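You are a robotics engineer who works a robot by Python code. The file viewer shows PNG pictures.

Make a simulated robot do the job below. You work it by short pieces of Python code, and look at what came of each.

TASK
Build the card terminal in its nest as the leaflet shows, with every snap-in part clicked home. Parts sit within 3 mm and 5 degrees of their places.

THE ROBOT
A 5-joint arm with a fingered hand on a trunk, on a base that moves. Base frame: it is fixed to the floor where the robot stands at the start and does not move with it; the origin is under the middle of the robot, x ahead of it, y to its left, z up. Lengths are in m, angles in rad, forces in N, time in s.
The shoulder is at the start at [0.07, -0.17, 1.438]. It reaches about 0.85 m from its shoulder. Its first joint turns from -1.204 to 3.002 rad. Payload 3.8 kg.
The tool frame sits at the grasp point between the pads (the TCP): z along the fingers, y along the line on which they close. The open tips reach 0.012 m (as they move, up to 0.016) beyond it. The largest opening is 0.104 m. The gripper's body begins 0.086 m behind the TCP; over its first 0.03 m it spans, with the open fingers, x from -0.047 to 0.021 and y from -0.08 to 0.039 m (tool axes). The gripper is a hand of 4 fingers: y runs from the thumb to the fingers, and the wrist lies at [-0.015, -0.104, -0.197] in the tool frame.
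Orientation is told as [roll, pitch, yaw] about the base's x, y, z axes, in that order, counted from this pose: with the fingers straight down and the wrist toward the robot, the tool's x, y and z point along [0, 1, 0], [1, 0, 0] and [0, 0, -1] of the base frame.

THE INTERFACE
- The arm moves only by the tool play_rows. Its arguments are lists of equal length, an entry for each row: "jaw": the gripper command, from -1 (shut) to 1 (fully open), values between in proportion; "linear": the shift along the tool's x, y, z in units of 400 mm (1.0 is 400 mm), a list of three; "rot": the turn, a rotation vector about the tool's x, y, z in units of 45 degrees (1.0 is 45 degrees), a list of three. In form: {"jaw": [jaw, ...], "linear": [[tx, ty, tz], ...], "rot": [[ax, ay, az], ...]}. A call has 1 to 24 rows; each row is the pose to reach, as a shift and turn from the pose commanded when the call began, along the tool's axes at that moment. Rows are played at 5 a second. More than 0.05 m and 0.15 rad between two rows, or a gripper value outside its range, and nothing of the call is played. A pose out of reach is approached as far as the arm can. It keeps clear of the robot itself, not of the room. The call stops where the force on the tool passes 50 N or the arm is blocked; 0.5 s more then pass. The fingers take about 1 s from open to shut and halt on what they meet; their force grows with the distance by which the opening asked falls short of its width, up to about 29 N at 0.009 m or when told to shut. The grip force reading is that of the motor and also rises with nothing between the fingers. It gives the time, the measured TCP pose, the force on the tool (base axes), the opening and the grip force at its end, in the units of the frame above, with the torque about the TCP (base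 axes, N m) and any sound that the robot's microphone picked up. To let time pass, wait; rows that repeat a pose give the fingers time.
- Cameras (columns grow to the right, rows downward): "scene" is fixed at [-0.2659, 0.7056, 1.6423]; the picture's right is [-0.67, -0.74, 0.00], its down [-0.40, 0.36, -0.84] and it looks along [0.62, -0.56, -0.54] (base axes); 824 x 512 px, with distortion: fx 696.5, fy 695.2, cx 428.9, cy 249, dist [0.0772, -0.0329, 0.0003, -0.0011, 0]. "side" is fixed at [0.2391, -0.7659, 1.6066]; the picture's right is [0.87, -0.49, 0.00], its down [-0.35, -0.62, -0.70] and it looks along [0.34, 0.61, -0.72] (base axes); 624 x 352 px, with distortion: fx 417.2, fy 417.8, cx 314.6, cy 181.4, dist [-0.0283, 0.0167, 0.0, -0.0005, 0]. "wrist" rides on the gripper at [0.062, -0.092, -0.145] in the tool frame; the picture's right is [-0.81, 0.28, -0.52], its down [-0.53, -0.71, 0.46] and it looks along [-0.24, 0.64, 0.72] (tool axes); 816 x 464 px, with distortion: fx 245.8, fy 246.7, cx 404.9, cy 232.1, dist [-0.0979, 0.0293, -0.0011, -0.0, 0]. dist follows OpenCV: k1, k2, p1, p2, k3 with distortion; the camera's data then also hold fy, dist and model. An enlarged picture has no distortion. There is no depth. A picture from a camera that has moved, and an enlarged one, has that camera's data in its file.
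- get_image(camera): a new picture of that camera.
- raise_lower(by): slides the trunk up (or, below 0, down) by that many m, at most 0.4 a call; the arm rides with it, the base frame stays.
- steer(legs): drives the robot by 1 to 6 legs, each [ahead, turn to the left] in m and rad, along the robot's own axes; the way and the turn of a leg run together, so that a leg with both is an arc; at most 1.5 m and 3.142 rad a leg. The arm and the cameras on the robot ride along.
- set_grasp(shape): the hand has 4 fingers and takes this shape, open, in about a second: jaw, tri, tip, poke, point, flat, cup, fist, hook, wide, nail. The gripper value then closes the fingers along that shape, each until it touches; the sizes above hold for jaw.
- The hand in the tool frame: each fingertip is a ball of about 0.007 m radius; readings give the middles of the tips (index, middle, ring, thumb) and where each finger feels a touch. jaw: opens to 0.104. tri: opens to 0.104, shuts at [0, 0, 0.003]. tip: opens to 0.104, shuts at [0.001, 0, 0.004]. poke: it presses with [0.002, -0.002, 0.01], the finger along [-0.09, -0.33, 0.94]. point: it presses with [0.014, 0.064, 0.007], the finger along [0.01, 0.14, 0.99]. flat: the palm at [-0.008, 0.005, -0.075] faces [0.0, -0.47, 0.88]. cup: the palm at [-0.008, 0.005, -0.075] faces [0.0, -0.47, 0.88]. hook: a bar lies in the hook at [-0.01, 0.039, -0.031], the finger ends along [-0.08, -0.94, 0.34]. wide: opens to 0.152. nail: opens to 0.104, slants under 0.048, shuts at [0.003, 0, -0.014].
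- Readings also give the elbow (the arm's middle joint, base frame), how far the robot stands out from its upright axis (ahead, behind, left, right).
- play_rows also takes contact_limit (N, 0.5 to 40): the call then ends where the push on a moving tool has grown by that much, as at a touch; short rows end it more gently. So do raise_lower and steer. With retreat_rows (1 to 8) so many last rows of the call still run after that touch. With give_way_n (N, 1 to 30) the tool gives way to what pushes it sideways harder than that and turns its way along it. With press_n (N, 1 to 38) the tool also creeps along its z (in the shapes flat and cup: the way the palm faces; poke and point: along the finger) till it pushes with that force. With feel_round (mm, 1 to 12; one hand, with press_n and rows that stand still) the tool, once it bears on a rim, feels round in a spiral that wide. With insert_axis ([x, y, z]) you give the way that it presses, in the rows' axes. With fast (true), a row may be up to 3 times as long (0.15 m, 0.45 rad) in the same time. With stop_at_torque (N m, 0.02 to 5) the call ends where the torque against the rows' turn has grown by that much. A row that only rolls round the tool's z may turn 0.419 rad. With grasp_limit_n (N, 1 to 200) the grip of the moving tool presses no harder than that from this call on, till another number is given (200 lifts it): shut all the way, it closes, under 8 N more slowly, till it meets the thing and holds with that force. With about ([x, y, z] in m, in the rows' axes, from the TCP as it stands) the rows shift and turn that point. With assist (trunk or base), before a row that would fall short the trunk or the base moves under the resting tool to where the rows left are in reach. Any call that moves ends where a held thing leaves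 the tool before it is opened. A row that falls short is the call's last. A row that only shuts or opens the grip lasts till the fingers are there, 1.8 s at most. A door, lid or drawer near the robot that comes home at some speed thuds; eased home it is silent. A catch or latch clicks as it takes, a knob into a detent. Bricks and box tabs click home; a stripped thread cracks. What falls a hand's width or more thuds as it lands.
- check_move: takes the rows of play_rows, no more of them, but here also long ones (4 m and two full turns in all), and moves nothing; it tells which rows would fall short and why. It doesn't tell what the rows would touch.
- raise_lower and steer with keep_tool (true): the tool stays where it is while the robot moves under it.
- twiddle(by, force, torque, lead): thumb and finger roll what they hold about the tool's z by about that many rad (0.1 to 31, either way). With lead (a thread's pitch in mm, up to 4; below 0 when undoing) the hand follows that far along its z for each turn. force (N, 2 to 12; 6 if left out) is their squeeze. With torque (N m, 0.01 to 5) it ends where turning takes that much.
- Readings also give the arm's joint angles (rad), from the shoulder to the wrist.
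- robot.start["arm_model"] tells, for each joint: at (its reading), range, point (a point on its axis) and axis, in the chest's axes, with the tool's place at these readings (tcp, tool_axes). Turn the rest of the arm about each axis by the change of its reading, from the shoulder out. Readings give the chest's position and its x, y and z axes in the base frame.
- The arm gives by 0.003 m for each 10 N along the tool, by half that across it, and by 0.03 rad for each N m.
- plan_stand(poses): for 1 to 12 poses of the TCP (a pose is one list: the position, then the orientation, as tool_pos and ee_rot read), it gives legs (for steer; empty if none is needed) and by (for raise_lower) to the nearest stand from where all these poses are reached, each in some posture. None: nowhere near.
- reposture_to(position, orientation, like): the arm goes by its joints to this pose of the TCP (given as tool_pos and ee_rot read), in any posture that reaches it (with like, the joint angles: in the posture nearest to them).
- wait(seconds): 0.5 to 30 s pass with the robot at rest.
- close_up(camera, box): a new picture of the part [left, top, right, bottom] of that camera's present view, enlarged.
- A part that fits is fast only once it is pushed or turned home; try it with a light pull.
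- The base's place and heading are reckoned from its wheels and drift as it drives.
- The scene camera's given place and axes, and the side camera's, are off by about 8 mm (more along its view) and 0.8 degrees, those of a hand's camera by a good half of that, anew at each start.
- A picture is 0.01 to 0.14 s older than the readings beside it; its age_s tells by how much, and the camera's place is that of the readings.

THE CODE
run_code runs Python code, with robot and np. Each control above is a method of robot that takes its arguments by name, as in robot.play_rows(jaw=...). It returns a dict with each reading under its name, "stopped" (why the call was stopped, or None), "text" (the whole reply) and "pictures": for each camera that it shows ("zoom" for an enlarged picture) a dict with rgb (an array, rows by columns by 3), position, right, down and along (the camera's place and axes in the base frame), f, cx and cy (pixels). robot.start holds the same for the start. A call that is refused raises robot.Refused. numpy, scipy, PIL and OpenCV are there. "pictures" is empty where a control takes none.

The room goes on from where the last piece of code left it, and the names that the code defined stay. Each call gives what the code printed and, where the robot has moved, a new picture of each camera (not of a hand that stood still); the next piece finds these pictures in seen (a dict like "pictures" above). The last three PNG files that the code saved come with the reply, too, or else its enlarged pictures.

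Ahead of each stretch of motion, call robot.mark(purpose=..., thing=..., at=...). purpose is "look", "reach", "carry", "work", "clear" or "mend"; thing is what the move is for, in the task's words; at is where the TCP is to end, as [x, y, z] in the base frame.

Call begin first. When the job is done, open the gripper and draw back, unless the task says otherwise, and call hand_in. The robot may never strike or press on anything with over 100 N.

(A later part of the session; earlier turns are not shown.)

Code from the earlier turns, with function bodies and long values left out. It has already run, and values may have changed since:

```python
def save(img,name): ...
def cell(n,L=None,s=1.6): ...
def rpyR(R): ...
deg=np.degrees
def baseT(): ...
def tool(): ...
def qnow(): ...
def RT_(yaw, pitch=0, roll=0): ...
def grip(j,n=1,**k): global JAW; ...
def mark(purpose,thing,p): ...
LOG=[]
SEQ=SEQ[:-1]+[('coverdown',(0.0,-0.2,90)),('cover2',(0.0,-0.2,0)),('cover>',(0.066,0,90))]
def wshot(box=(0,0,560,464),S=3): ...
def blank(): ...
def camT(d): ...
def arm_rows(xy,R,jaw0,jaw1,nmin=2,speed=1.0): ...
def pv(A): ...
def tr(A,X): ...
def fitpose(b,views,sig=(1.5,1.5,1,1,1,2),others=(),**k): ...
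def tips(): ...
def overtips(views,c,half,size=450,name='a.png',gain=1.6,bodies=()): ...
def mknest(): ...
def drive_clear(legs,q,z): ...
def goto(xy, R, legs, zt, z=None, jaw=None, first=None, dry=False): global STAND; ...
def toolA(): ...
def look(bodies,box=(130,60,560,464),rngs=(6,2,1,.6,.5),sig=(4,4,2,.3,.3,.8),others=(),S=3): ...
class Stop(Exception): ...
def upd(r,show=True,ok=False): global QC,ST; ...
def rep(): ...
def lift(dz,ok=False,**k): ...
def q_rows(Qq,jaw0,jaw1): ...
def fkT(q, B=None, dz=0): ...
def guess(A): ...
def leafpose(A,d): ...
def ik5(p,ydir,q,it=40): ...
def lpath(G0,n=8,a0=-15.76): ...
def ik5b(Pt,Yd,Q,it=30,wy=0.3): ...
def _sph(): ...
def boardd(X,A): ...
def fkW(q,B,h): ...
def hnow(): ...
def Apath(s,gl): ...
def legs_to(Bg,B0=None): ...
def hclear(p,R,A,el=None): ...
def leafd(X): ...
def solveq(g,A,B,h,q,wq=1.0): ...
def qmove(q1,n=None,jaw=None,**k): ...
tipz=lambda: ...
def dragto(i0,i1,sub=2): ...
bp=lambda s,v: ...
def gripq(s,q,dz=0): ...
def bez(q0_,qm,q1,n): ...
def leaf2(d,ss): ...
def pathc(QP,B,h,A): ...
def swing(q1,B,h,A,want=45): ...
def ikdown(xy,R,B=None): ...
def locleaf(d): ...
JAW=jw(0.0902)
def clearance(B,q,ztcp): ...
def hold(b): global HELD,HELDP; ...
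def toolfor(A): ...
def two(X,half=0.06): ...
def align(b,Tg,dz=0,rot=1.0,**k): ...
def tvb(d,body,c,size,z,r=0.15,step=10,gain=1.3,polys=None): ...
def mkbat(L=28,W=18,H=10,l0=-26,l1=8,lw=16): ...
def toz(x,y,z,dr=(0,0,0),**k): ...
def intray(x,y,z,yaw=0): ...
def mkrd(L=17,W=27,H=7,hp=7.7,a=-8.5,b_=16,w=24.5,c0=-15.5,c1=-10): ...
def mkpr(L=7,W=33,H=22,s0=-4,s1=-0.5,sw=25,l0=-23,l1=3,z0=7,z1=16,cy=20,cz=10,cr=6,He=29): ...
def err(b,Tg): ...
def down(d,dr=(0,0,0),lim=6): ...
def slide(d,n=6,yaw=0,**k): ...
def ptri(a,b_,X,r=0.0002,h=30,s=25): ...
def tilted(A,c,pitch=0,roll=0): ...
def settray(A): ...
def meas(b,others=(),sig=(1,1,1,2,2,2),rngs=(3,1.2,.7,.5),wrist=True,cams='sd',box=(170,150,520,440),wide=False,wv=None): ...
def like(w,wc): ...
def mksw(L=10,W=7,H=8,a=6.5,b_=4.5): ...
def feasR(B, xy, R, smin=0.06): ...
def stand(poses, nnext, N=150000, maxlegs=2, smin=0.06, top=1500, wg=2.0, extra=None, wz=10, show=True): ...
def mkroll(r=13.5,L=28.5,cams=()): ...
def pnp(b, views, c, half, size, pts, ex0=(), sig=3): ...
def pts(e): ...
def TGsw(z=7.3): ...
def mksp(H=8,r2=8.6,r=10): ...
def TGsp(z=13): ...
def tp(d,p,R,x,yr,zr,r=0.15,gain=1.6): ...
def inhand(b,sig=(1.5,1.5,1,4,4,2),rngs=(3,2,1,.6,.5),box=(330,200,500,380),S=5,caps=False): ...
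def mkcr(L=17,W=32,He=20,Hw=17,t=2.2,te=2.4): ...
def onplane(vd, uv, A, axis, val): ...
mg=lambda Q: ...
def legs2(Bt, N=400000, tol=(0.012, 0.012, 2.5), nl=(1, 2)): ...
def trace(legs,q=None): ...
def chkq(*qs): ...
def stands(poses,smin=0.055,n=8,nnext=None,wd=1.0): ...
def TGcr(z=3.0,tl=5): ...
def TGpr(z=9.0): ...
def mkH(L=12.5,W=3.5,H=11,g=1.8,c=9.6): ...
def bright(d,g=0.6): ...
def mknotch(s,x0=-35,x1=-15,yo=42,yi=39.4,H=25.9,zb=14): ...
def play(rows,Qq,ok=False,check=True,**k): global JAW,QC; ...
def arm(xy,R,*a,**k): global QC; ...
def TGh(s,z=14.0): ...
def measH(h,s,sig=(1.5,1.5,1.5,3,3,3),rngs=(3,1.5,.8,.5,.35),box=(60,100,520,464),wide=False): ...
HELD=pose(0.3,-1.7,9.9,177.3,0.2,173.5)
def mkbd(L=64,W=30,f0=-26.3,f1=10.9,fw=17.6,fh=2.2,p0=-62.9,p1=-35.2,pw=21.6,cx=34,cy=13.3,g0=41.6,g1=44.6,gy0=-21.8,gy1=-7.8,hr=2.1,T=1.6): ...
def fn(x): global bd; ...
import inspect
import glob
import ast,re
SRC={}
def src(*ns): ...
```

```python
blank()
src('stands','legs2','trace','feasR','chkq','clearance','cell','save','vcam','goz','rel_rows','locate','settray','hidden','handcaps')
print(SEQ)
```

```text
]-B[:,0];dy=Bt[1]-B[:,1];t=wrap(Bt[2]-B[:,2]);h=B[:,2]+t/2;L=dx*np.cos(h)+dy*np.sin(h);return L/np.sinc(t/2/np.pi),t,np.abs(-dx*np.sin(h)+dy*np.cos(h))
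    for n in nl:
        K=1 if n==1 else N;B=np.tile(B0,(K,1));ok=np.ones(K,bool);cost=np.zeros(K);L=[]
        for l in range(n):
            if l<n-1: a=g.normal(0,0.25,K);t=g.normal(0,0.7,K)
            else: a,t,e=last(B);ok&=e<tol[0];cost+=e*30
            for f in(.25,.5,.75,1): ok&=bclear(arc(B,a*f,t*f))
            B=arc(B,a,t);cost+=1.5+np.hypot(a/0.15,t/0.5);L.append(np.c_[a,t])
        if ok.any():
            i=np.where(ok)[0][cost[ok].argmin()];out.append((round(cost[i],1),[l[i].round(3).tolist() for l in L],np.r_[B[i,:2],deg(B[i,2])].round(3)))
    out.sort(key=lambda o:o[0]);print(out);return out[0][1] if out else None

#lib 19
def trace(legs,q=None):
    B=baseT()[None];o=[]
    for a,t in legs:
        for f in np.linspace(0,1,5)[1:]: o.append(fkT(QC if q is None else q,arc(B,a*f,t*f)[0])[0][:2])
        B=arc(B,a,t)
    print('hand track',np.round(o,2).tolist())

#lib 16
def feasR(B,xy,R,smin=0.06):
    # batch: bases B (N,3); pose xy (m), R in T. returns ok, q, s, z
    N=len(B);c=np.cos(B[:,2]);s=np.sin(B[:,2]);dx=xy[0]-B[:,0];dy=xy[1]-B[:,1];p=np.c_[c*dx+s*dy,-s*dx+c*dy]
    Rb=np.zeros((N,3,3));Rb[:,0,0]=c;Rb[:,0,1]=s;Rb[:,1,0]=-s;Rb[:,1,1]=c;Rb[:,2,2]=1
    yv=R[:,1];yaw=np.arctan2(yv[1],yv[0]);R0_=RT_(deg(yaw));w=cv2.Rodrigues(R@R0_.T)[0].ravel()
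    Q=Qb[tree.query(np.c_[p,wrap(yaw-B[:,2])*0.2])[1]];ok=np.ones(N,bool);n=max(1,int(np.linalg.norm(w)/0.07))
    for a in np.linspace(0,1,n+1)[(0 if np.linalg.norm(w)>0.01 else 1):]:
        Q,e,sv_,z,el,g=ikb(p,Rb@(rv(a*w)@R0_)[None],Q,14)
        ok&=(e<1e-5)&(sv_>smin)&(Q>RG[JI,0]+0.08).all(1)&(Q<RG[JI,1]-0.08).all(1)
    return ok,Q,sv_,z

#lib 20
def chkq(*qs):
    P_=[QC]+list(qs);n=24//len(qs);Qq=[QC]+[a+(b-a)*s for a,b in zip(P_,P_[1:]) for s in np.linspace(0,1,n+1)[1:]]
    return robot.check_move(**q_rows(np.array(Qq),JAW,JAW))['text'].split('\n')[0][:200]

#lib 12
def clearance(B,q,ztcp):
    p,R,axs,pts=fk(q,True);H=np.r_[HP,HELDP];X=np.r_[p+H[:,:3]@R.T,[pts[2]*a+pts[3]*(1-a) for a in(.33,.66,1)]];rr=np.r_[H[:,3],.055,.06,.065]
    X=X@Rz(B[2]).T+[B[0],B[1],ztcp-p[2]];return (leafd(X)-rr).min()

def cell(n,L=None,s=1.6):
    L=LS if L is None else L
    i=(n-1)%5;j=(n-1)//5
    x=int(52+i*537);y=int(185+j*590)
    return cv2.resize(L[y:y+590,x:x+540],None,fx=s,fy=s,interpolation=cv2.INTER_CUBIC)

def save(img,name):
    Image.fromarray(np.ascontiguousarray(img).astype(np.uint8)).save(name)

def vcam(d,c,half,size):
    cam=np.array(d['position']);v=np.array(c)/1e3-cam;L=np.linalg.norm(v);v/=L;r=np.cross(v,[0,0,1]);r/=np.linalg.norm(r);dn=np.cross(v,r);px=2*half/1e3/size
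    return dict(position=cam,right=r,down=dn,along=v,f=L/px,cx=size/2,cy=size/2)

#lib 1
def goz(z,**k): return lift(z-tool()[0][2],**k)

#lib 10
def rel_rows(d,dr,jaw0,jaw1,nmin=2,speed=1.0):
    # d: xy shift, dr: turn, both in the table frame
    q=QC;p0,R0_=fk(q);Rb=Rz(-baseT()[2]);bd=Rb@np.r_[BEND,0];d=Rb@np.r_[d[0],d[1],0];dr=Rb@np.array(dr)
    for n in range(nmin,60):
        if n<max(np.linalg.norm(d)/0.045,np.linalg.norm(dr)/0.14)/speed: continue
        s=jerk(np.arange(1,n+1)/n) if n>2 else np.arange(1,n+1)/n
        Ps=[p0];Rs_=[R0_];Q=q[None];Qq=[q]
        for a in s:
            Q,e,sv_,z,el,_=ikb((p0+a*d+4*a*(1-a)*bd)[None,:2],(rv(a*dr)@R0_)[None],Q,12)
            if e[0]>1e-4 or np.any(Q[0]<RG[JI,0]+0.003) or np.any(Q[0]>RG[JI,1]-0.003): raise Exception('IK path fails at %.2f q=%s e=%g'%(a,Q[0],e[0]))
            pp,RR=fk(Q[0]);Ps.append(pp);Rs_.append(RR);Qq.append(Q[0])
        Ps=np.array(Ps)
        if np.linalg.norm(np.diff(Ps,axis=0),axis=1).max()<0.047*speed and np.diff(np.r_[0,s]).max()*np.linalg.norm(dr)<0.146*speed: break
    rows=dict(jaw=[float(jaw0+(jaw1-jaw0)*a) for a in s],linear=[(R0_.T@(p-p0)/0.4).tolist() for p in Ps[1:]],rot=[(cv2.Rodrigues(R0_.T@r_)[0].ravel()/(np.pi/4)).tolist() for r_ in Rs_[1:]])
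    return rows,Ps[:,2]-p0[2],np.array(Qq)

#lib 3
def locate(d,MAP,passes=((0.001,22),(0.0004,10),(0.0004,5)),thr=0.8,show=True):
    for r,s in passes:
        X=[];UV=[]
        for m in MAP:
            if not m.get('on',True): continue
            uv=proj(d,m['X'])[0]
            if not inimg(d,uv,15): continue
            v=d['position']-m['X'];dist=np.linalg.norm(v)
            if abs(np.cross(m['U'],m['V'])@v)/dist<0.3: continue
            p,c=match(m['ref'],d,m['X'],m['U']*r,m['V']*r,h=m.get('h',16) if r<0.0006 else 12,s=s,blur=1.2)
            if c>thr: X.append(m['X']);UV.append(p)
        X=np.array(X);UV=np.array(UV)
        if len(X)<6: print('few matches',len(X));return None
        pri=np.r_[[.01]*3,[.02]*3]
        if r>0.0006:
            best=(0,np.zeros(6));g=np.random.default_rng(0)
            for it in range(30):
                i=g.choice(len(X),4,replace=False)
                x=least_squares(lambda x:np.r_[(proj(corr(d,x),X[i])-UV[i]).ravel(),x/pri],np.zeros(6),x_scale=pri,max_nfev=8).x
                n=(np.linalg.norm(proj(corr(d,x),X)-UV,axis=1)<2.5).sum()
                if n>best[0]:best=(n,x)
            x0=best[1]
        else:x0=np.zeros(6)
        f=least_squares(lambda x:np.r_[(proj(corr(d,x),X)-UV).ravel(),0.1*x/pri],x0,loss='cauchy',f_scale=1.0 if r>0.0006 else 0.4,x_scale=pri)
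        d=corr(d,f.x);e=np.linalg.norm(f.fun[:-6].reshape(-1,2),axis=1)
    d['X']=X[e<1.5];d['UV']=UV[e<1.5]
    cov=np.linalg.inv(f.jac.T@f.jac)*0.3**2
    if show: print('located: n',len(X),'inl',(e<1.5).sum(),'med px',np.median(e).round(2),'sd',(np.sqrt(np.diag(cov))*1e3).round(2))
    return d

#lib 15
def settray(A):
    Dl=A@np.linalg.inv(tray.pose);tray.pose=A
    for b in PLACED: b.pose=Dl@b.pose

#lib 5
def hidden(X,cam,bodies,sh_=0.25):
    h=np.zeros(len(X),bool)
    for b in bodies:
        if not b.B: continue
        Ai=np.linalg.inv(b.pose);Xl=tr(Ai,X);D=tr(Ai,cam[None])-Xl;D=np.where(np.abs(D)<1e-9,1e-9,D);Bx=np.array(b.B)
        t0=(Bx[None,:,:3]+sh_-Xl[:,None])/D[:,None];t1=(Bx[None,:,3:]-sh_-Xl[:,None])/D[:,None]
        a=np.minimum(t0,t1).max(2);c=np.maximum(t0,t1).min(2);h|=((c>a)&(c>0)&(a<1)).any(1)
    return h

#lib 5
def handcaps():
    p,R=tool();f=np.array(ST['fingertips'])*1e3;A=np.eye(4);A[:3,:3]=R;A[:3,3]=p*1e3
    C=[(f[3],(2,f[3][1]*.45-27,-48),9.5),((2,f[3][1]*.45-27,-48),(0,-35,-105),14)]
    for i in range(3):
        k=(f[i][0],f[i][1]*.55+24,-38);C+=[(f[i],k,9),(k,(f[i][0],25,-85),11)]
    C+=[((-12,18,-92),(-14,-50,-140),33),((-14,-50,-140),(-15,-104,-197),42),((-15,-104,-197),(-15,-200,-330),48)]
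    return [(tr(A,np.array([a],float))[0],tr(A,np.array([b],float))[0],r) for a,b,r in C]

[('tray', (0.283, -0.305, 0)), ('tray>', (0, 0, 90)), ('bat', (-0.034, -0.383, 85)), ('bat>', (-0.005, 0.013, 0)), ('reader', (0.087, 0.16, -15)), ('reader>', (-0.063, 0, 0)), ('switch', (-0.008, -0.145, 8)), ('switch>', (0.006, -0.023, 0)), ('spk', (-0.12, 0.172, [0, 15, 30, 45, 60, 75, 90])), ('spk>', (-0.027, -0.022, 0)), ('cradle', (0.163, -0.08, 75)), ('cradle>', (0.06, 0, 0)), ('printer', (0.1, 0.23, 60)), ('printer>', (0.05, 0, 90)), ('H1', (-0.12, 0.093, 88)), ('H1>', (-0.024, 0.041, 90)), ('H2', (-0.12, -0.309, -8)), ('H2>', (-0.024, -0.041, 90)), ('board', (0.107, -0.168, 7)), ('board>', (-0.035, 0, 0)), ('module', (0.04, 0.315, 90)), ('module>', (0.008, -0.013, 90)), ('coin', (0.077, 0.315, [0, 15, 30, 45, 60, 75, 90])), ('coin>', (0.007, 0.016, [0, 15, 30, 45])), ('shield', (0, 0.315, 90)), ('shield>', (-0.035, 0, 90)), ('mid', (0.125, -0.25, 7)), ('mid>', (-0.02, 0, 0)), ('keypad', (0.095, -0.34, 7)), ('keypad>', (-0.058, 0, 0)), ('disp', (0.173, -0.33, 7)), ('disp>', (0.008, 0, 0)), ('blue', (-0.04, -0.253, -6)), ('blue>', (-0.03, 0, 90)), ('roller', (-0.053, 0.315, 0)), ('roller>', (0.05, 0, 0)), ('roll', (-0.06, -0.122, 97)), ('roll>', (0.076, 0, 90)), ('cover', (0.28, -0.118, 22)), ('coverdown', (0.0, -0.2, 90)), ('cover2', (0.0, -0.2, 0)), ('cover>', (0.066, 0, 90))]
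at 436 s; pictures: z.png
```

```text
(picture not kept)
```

```python
blank()
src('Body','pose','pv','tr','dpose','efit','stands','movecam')
```

```text
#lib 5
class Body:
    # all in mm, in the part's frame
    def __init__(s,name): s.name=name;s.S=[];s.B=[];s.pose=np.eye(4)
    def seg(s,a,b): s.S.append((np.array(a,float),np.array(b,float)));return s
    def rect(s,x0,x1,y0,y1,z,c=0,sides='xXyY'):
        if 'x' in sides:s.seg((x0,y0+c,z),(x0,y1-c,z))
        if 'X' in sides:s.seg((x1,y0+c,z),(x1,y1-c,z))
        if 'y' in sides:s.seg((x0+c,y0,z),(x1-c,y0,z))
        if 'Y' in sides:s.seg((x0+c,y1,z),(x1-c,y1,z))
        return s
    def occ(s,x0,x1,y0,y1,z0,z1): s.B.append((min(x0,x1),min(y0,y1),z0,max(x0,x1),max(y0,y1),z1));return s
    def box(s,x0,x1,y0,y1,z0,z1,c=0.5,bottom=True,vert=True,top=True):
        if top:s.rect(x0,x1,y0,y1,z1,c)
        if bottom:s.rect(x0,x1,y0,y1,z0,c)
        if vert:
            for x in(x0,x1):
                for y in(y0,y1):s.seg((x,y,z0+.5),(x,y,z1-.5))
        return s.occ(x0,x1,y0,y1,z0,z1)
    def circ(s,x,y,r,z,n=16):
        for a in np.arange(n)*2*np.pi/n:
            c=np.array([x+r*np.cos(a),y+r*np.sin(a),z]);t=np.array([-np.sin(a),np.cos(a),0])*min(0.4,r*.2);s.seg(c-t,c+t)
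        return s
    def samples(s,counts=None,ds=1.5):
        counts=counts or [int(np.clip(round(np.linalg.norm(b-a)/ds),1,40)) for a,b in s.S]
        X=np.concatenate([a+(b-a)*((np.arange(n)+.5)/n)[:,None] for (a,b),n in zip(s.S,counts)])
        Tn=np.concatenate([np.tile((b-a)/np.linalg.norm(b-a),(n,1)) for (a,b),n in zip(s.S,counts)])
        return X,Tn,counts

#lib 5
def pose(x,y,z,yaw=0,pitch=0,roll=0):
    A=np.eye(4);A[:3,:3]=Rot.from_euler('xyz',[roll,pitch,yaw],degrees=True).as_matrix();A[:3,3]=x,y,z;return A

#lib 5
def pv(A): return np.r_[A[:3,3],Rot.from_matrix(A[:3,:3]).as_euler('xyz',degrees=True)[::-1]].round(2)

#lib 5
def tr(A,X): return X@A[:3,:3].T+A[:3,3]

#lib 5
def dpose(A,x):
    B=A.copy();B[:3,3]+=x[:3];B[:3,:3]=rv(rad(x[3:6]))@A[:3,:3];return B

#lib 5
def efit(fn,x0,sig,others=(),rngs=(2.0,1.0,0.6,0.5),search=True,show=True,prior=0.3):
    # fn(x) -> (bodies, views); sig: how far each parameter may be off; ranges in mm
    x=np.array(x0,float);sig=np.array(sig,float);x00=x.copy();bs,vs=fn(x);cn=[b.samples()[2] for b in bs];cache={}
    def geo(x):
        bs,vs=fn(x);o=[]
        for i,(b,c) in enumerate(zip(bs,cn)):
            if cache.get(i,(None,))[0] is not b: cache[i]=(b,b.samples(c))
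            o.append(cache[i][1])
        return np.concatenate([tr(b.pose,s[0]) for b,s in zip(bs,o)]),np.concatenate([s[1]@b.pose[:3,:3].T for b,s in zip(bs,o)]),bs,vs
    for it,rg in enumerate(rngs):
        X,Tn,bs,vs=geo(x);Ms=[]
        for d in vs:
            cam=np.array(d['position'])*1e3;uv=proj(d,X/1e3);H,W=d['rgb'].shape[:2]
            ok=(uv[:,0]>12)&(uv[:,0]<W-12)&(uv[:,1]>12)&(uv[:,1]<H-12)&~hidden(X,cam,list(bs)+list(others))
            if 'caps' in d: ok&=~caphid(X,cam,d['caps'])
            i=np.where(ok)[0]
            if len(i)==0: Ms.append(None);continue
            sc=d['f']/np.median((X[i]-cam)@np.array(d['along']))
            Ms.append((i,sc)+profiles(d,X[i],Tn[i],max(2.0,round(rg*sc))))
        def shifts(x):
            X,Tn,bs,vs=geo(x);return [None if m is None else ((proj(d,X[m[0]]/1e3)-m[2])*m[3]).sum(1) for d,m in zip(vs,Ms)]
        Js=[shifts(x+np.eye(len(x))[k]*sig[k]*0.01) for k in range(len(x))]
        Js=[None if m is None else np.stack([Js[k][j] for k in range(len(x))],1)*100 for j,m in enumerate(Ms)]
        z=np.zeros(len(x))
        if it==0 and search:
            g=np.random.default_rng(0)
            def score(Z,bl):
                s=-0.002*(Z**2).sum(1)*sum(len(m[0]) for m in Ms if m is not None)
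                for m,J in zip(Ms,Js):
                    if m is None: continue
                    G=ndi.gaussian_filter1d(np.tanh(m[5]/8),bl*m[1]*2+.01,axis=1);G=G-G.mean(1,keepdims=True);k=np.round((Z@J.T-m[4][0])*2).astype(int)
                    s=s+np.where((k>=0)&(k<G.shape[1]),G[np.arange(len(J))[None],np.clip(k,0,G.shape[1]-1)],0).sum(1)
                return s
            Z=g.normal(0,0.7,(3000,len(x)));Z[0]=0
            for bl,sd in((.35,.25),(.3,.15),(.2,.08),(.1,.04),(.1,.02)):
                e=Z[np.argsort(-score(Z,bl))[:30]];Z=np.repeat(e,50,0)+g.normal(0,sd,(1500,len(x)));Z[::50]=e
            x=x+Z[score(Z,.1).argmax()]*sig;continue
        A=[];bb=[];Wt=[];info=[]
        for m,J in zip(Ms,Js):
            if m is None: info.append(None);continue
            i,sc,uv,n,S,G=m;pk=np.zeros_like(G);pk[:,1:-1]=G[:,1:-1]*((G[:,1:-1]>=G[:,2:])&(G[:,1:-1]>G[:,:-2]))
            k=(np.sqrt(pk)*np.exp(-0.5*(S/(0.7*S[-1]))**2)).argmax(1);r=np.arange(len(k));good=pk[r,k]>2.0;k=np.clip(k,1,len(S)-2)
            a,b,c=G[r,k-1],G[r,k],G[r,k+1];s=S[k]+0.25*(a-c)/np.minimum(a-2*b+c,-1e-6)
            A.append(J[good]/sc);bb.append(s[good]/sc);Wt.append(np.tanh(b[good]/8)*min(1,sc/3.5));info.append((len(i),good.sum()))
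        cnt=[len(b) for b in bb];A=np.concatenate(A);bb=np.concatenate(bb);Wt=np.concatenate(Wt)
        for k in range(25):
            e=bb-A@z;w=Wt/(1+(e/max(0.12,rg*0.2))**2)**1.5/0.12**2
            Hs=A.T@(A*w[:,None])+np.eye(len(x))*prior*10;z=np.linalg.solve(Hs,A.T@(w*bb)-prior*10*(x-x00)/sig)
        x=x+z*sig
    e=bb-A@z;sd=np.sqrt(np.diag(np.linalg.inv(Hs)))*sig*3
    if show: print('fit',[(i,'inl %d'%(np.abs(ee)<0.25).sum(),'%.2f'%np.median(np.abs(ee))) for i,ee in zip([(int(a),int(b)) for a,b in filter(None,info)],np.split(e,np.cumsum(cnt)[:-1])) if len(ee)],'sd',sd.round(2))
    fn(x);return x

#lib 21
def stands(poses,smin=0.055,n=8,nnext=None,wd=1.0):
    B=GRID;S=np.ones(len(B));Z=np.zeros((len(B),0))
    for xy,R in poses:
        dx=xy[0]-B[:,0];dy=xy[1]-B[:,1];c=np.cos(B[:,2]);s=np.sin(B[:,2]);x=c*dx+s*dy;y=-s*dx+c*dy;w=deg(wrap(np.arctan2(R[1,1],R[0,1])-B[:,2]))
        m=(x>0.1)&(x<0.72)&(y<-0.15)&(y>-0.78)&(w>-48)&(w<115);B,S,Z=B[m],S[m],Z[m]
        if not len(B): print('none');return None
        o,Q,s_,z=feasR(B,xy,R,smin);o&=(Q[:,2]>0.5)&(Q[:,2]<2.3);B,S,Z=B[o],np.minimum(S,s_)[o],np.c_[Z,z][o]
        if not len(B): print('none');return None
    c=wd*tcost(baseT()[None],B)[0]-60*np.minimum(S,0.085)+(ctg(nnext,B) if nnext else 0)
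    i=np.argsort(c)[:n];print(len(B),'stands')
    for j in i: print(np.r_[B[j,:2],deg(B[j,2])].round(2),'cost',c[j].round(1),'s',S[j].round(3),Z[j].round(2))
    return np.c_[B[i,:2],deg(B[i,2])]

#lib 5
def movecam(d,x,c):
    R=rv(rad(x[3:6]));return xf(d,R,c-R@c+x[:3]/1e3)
at 436 s; pictures: z.png
```

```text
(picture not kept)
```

```python
blank()
save(np.hstack([cell(7,s=1.3),cell(8,s=1.3)]),'b.png')
rep();print(tr(np.linalg.inv(bd.pose),tips()).round(1))
vs=two(np.array([0.11,-0.167,0.02]),0.09)
w=camT(wshot((130,60,620,464),3))
overtips(vs+[w],(110,-167,15),80,size=560,bodies=[bd])
```

```text
t=436.3 tcp [ 110.9 -166.8   27.6] rpy [0.11 0.06 7.09] F [-0.1, -0.5, -0.2] w 0.046 gf 0.0  
[[ 28.5   0.7  30.1]
 [ -7.4  -9.   62.1]
 [ -9.  -25.   70.7]
 [-33.7   0.8  30.6]]
at 436 s; pictures: z.png, b.png, a.png
```

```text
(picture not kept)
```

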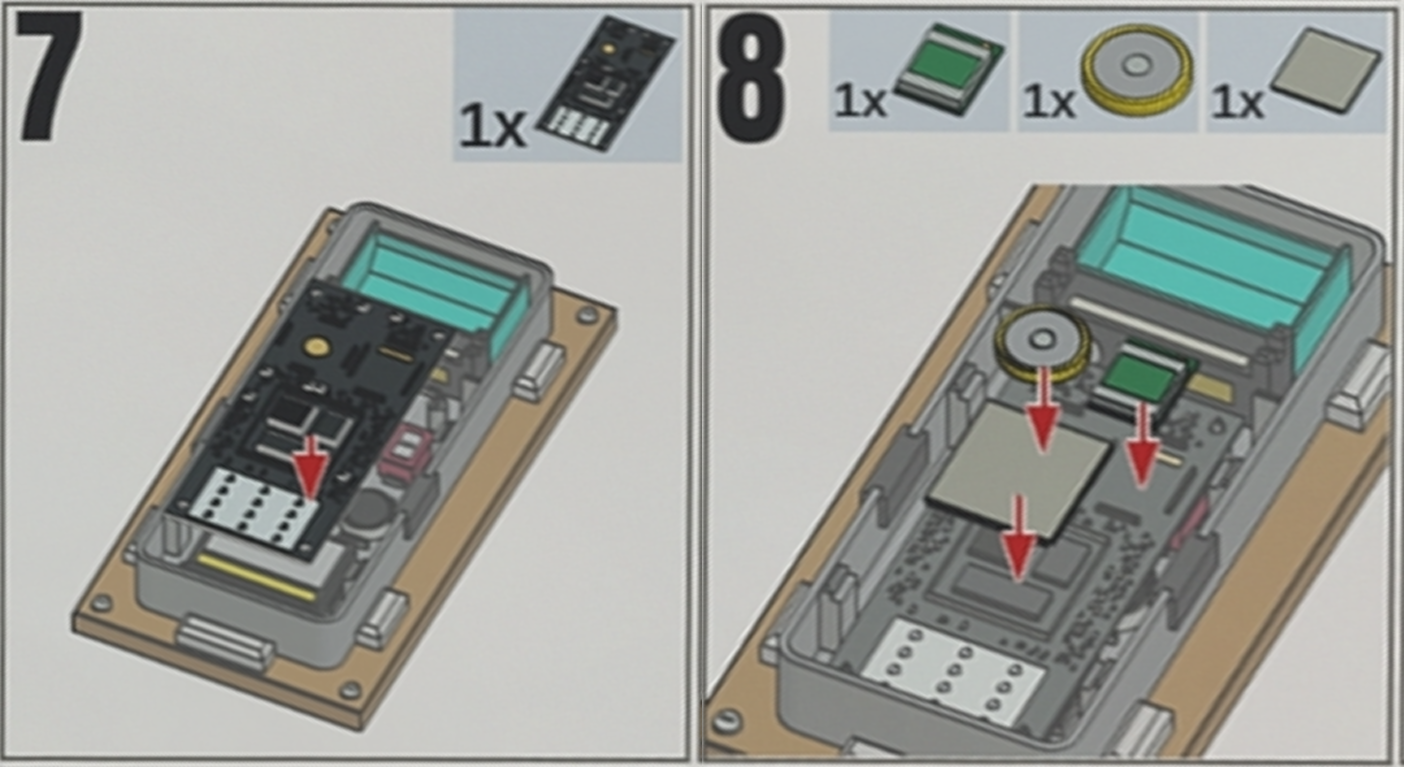

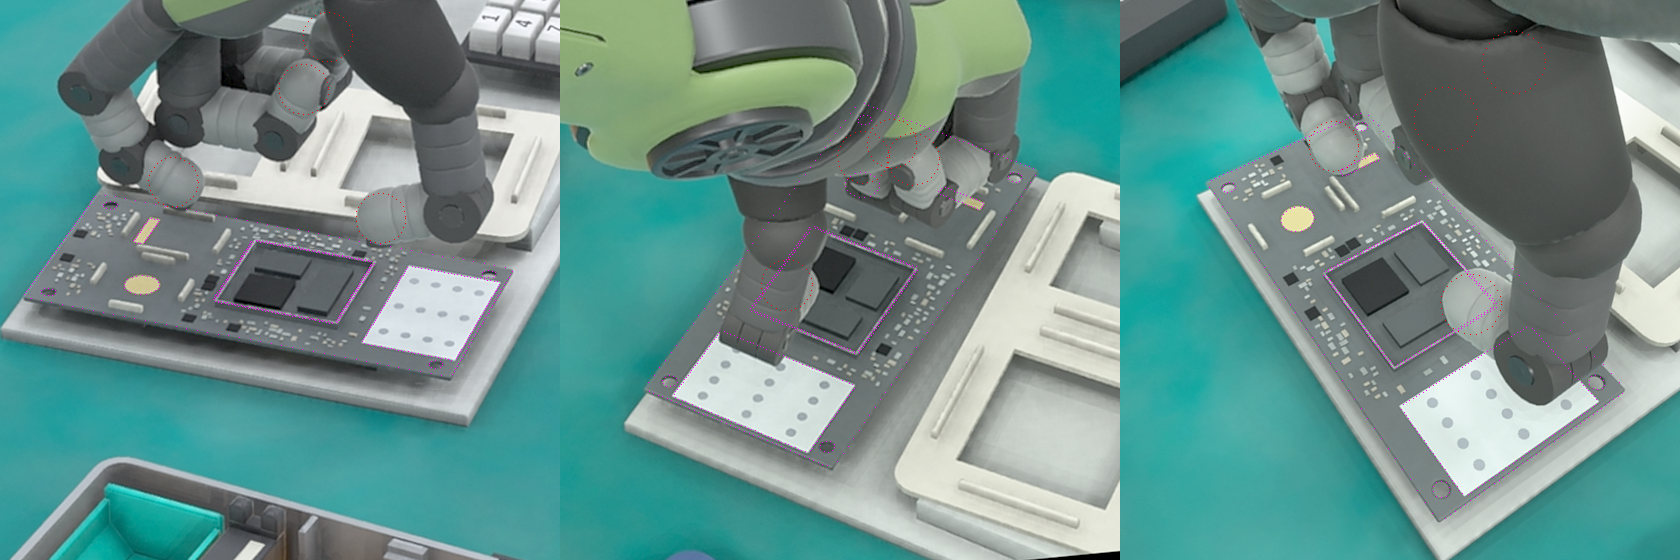

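```python
blank()
d=bd.pose[:3,:3]@np.array([-4.9,-0.7,0]);p=tool()[0]
mark('reach','main board',np.r_[p[:2]+d[:2]/1e3,0.004])
r=down([d[0],d[1],-25.0],lim=3)
print(tr(np.linalg.inv(bd.pose),tips()).round(1),ST.get('touch'))
vs=two(np.array([0.11,-0.167,0.02]),0.09)
w=camT(wshot((130,60,620,464),3))
overtips(vs+[w],(105,-167,15),55,size=560,bodies=[bd])
```

```text
t=438.8 tcp [ 104.7 -168.8    7.1] rpy [0.11 0.   7.09] F [-0.3, 0.2, 0.5] w 0.0459 gf 0.1 the force on the tool changed by as much as was asked; the commanded pose is now the measured one 
[[ 21.2   0.8  10. ]
 [-13.8 -10.2  41.6]
 [-15.5 -26.2  50.2]
 [-40.1  -0.4  10.1]] [[0.0055, 0.0277, -0.0059], None, None, [-0.0017, -0.0256, -0.006]]
at 439 s; pictures: scene, wrist, side, z.png, a.png
```

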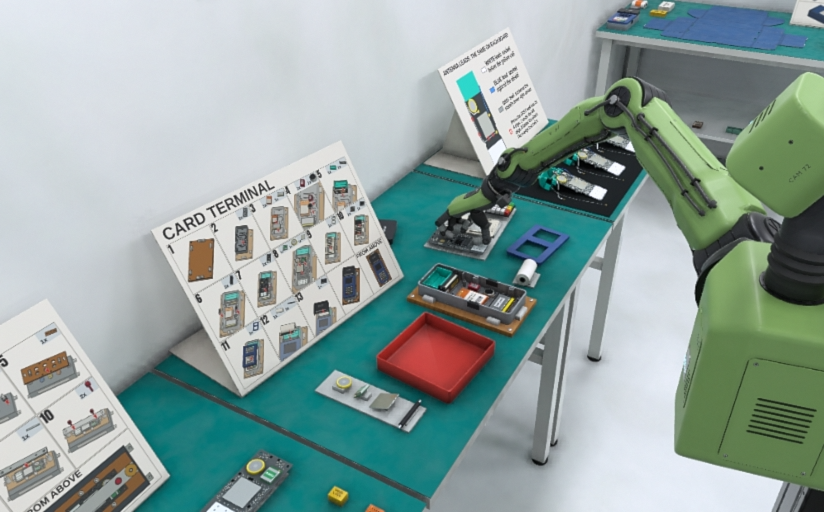

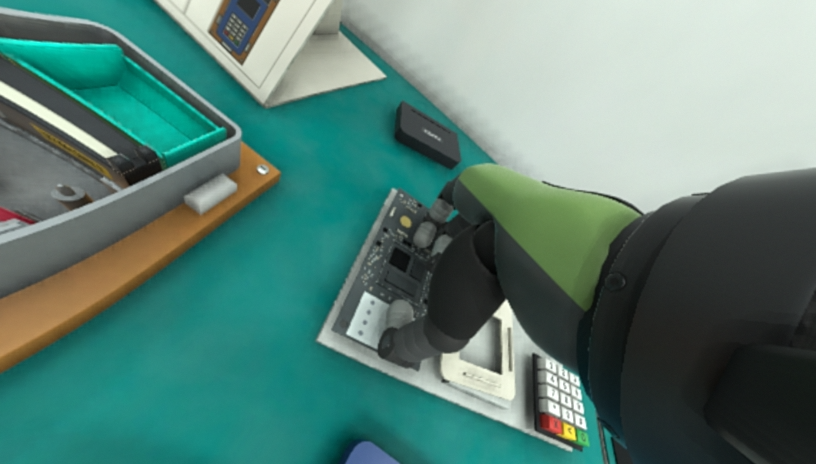

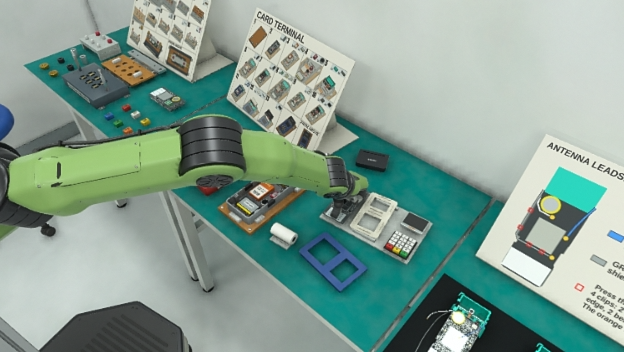

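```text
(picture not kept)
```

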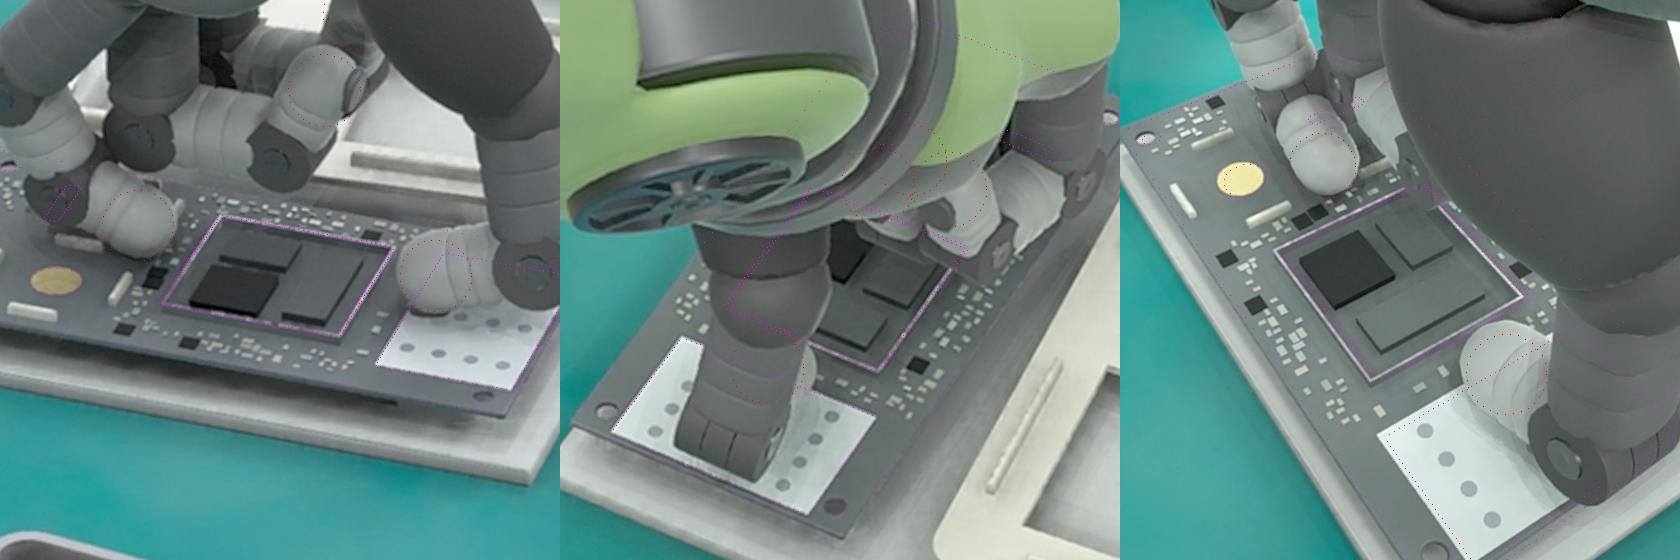

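```python
blank()
for s in LOG:
    f=np.array(s['fingertips'])*1e3
    if f[0][2]<-8 and f[3][2]<-8: print(round(s['time'],1),s['gripper_width'],s['grip_force'],f[0].round(1),f[3].round(1),s.get('touch'),s['ft_force'])
```

```text
178.5 0.0472 5.0 [  1.2  29.3 -14.5] [  1.6 -31.  -13.4] None [-0.6, -0.1, 0.5]
179.1 0.0436 0.0 [  1.2  29.3 -14.5] [  1.1 -29.9 -15.5] None [0.3, 0.1, 0.0]
179.7 0.0438 0.1 [  1.2  29.3 -14.5] [  1.1 -29.9 -15.5] None [0.0, 0.2, 0.1]
180.6 0.0438 0.1 [  1.2  29.3 -14.5] [  1.1 -29.9 -15.5] None [0.2, -0.2, -0.6]
268.1 0.0325 0.0 [  2.1  22.6 -14.3] [  1.3 -24.9 -16. ] None [0.7, 0.1, 0.8]
270.1 0.0316 0.0 [  1.8  23.1 -13.2] [  1.5 -24.  -15.6] None [-0.7, -0.6, -1.0]
270.7 0.0316 0.1 [  1.8  23.1 -13.2] [  1.5 -24.  -15.6] None [0.3, 0.5, -0.3]
272.4 0.0316 0.0 [  1.8  23.1 -13.2] [  1.5 -24.  -15.6] [[0.0061, 0.0186, -0.0075], None, [-0.0377, 0.0242, -0.0361], None] [-0.8, 0.6, 1.5]
273.9 0.0155 2.6 [  2.3  13.9 -14.4] [  2.7 -15.7 -14.8] [[0.0016, 0.0095, -0.0108], None, None, [0.0015, -0.0105, -0.0145]] [-0.6, 0.3, 0.8]
274.8 0.015 2.8 [  2.3  13.9 -14.4] [  3.1 -17.2 -14.8] [[0.0013, 0.0084, -0.0123], None, None, [0.0011, -0.0119, -0.015]] [0.2, -0.1, 0.9]
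275.7 0.015 2.9 [  2.3  13.9 -14.4] [  3.1 -17.2 -14.8] [[0.0015, 0.009, -0.0118], None, None, [0.0019, -0.0109, -0.0148]] [0.1, 0.1, 0.0]
277.2 0.015 2.9 [  2.3  13.9 -14.4] [  3.1 -17.2 -14.8] [[0.0008, 0.0095, -0.0122], None, None, [0.0022, -0.0111, -0.0155]] [0.3, -0.5, 0.1]
280.7 0.015 3.4 [  2.3  13.9 -14.4] [  3.1 -17.2 -14.8] [[0.0011, 0.009, -0.0119], None, None, [0.002, -0.0108, -0.0154]] [-0.2, 0.5, -0.3]
281.4 0.015 3.2 [  2.3  13.9 -14.4] [  3.1 -17.2 -14.8] [[0.0007, 0.0094, -0.0115], None, None, [0.002, -0.0104, -0.0146]] [-0.4, 0.0, 0.2]
282.3 0.015 3.4 [  2.3  13.9 -14.4] [  3.1 -17.2 -14.8] [[0.0003, 0.0084, -0.0125], None, None, [0.0022, -0.0111, -0.015]] [-0.2, -0.6, 0.6]
283.5 0.015 2.4 [  2.3  13.9 -14.4] [  3.1 -17.2 -14.8] [[0.0014, 0.0089, -0.0117], None, None, [0.0018, -0.011, -0.0142]] [-0.9, 0.9, 0.3]
284.1 0.015 2.8 [  2.3  13.9 -14.4] [  3.1 -17.2 -14.8] [[0.0014, 0.0087, -0.0118], None, None, [0.0027, -0.0113, -0.0143]] [0.1, 0.1, 0.0]
285.4 0.0273 0.1 [  1.9  21.6 -13.8] [  2.6 -22.3 -14.6] None [-1.7, 0.1, 0.4]
286.4 0.0281 0.0 [  1.9  21.6 -13.8] [  2.6 -22.3 -14.6] None [-0.2, 0.0, 1.1]
435.2 0.046 0.0 [  0.5  31.1 -14.2] [  0.6 -31.1 -14.7] None [0.0, 0.5, 0.2]
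436.3 0.046 0.0 [  0.5  31.1 -14.2] [  0.6 -31.1 -14.7] None [-0.1, -0.5, -0.2]
437.0 0.046 0.1 [  0.5  31.1 -14.2] [  0.6 -31.1 -14.7] None [-0.4, 0.8, -0.2]
438.8 0.0459 0.1 [  1.8  30.2 -14.5] [  0.6 -31.1 -14.7] [[0.0055, 0.0277, -0.0059], None, None, [-0.0017, -0.0256, -0.006]] [-0.3, 0.2, 0.5]
at 439 s; pictures: z.png
```

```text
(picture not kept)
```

```python
blank()
r=grip(JAW,2,press_n=2.5)
r=grip(-1,2,grasp_limit_n=5,press_n=2.5)
QC=qnow()
print(tr(np.linalg.inv(bd.pose),tips()).round(1),ST.get('touch'))
vs=two(np.array([0.11,-0.167,0.02]),0.09)
w=camT(wshot((130,60,620,464),3))
overtips(vs+[w],(105,-167,15),55,size=560,bodies=[bd])
```

```text
t=439.5 tcp [ 104.5 -167.9    6.1] rpy [0.11 0.   7.09] F [0.6, -0.4, 2.1] w 0.0462 gf 0.1  {'mean force': [0.2, -0.35, 1.66]}
t=440.4 tcp [ 103.7 -168.8    6.5] rpy [ 0.23 -0.06  7.21] F [0.2, -0.2, 1.6] w 0.0327 gf 5.2  {'mean force': [0.53, 0.37, 2.23]}
[[ 13.1   1.6   9.6]
 [-14.9 -10.1  41. ]
 [-16.5 -26.1  49.6]
 [-35.5   0.4   9.6]] [[0.0047, 0.0189, -0.007], None, None, [0.0003, -0.0223, -0.0065]]
at 440 s; pictures: scene, wrist, side, z.png, a.png
```

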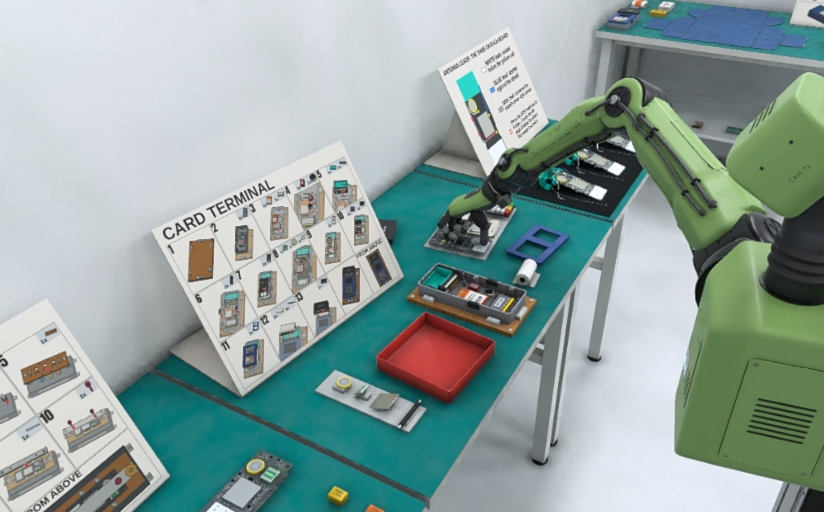

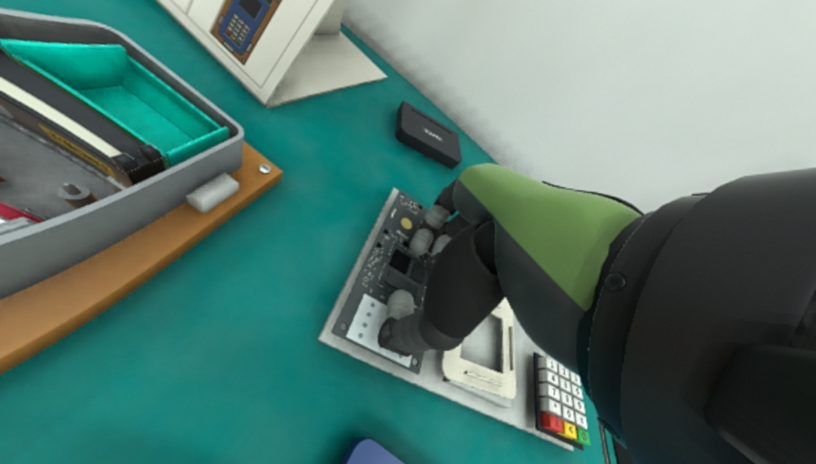

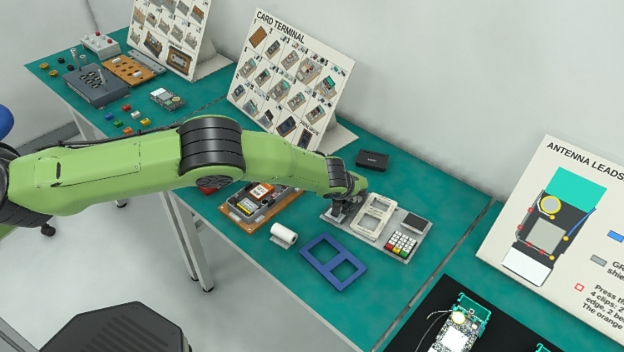

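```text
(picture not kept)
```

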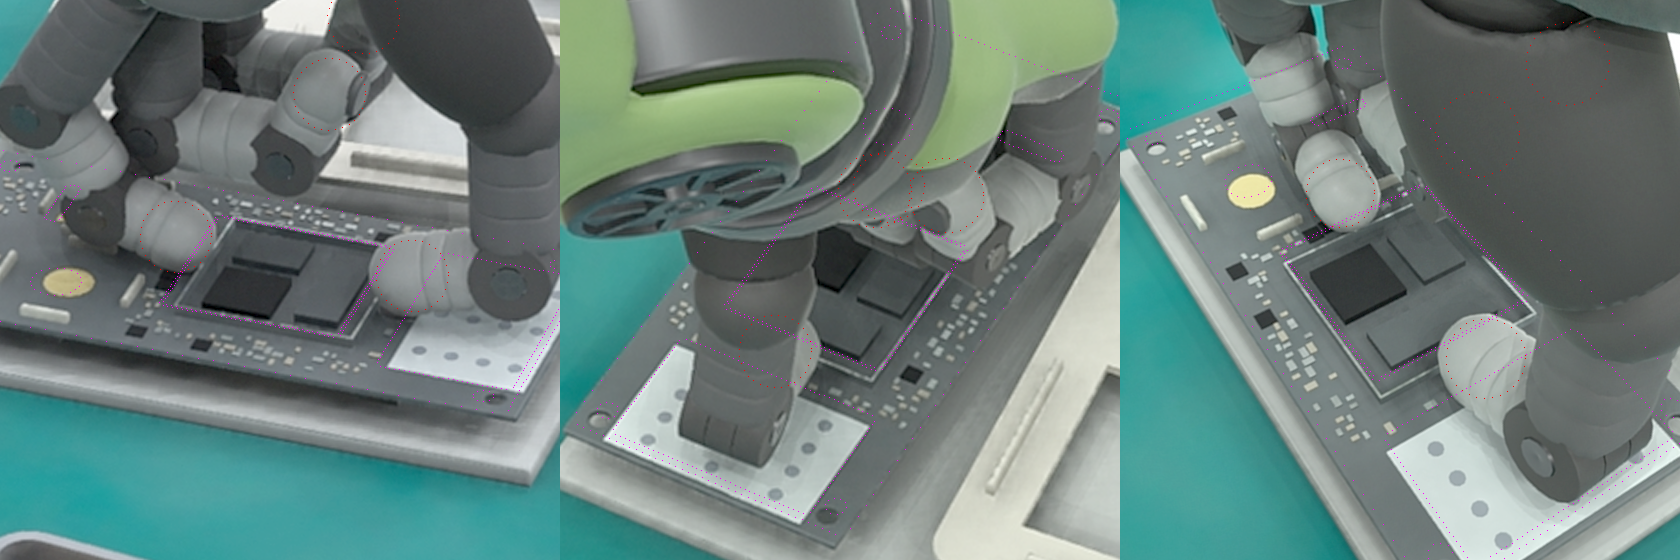

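```python
blank()
fitpose(bd,vs,sig=(3,2,.1,.1,.1,1.5),rngs=(4,2,1,.6,.5))
hold(bd)
mark('carry','main board',np.array([-0.037,0,0.02]))
r=lift(0.007,ok=True)
print(ST.get('touch'))
vs=two(np.array([0.11,-0.167,0.02]),0.09)
w=camT(wshot((130,60,620,464),3))
bd.pose=toolA()@HELD
overtips(vs+[w],(105,-167,18),75,size=560,bodies=[bd])
```

```text
fit [((423, 383), 'inl 262', '0.14'), ((290, 270), 'inl 196', '0.10')] sd [0.05 0.06 0.05 0.11 0.06 0.08]
board [ 110.91 -167.18   11.64    6.7     0.24   -0.04]
t=441.3 tcp [ 103.  -167.8   12.2] rpy [0.   0.11 7.09] F [0.1, -0.4, -0.1] w 0.0313 gf 5.0  
[[-0.0023, 0.018, -0.008], None, None, [-0.0017, -0.0185, -0.0071]]
at 441 s; pictures: scene, wrist, side, z.png, a.png
```

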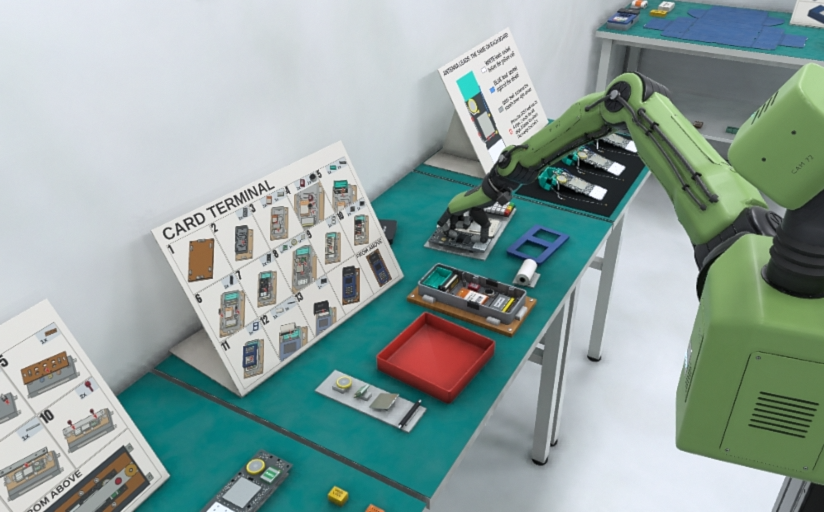

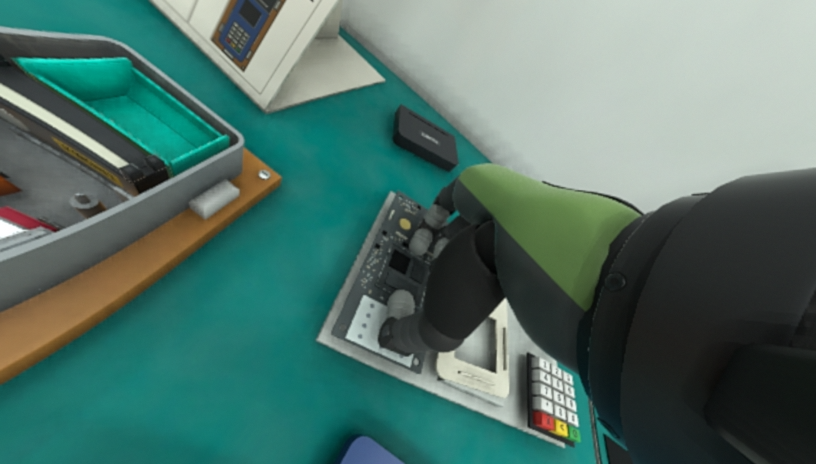

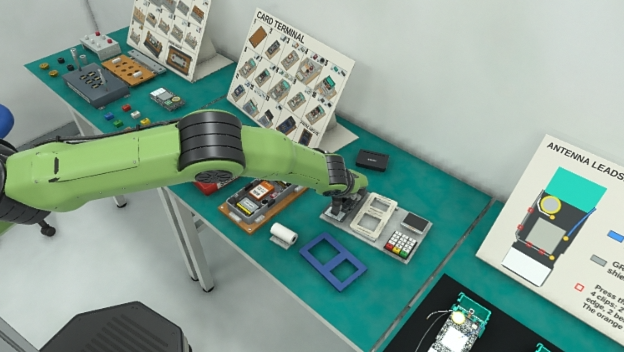

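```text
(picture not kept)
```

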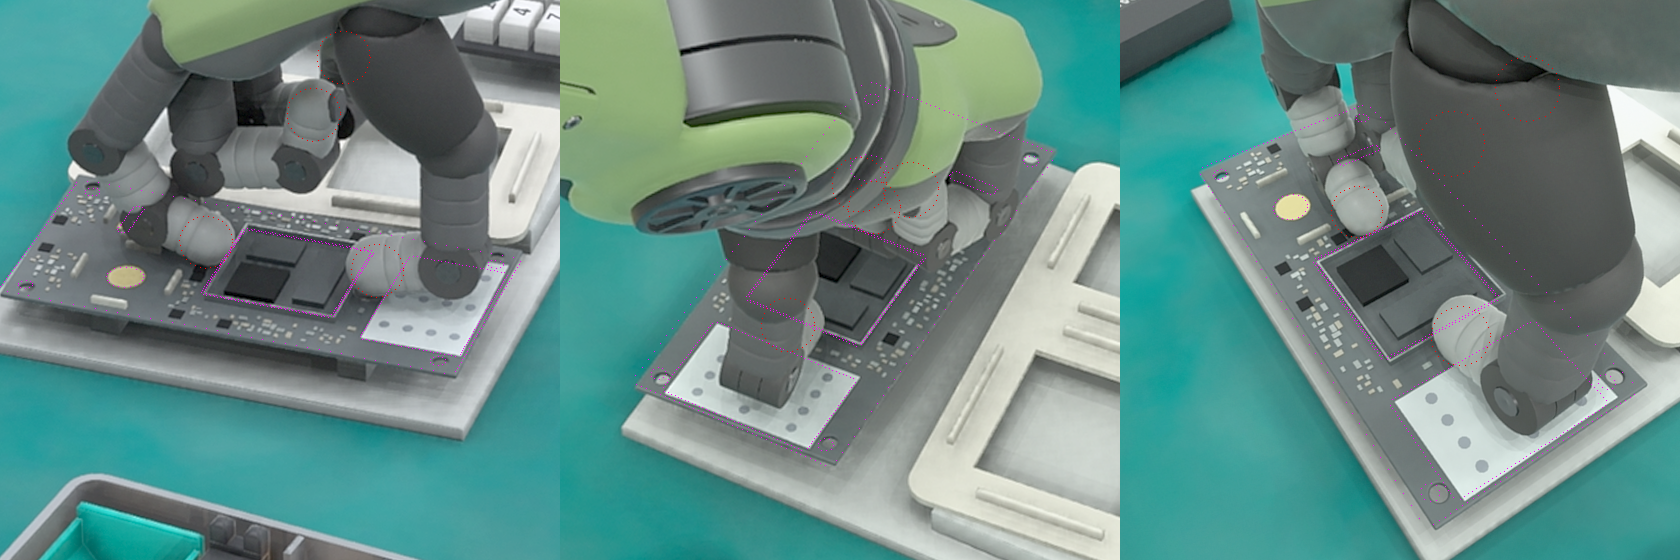

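```python
blank()
fitpose(bd,vs,sig=(1.5,1.5,1,1,1,1),rngs=(3,1.5,.6,.5));hold(bd);print(pv(HELD))
Tg=intray(-30,0,15,0);p,R=toolfor(Tg);print(p,deg(rpyR(R)))
R=RT_(deg(rpyR(R))[2])
rows,zs,Qq=arm_rows(p[:2],R,JAW,JAW);print(zs.round(3),Qq[-1].round(2),min(clearance(baseT(),q,0.05) for q in Qq))
```

```text
fit [((419, 373), 'inl 245', '0.15'), ((290, 261), 'inl 204', '0.08')] sd [0.06 0.07 0.06 0.13 0.06 0.09]
board [ 110.44 -166.83   17.75    7.04    0.5    -3.05]
[  0.07   7.45  -5.55  90.05  -0.38 176.95]
[-0.0368 -0.0001  0.0194] [ 2.9926 -0.3175  0.309 ]
[ 0.012  0.003 -0.018 -0.04  -0.056 -0.065 -0.068 -0.068 -0.068] [-1.03  2.27  2.1  -0.69  2.44] 0.08776847691251495
at 441 s; pictures: z.png
```

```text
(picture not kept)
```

```python
blank()
r=lift(0.018)
print(ST.get('touch'))
vs=two(np.array([0.11,-0.167,0.035]),0.09)
bd.pose=toolA()@HELD
fitpose(bd,vs,sig=(1.5,1.5,1.5,3,1,1),rngs=(3,1.5,.6,.5));hold(bd);print(pv(HELD))
w=camT(wshot((130,60,620,464),3))
overtips(vs+[w],(105,-167,33),75,size=560,bodies=[bd])
```

```text
t=442.2 tcp [ 105.  -168.2   30.4] rpy [0.29 0.   7.27] F [-0.2, 0.2, -0.8] w 0.0312 gf 4.9  
[[-0.0017, 0.0182, -0.0087], None, None, [-0.0007, -0.0182, -0.0072]]
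fit [((423, 393), 'inl 270', '0.12'), ((294, 257), 'inl 186', '0.11')] sd [0.05 0.07 0.05 0.13 0.05 0.08]
board [ 111.21 -167.26   35.2     7.22    0.42   -2.91]
[  0.19   6.26  -4.79  90.05  -0.42 176.8 ]
at 442 s; pictures: scene, wrist, side, z.png, a.png
```

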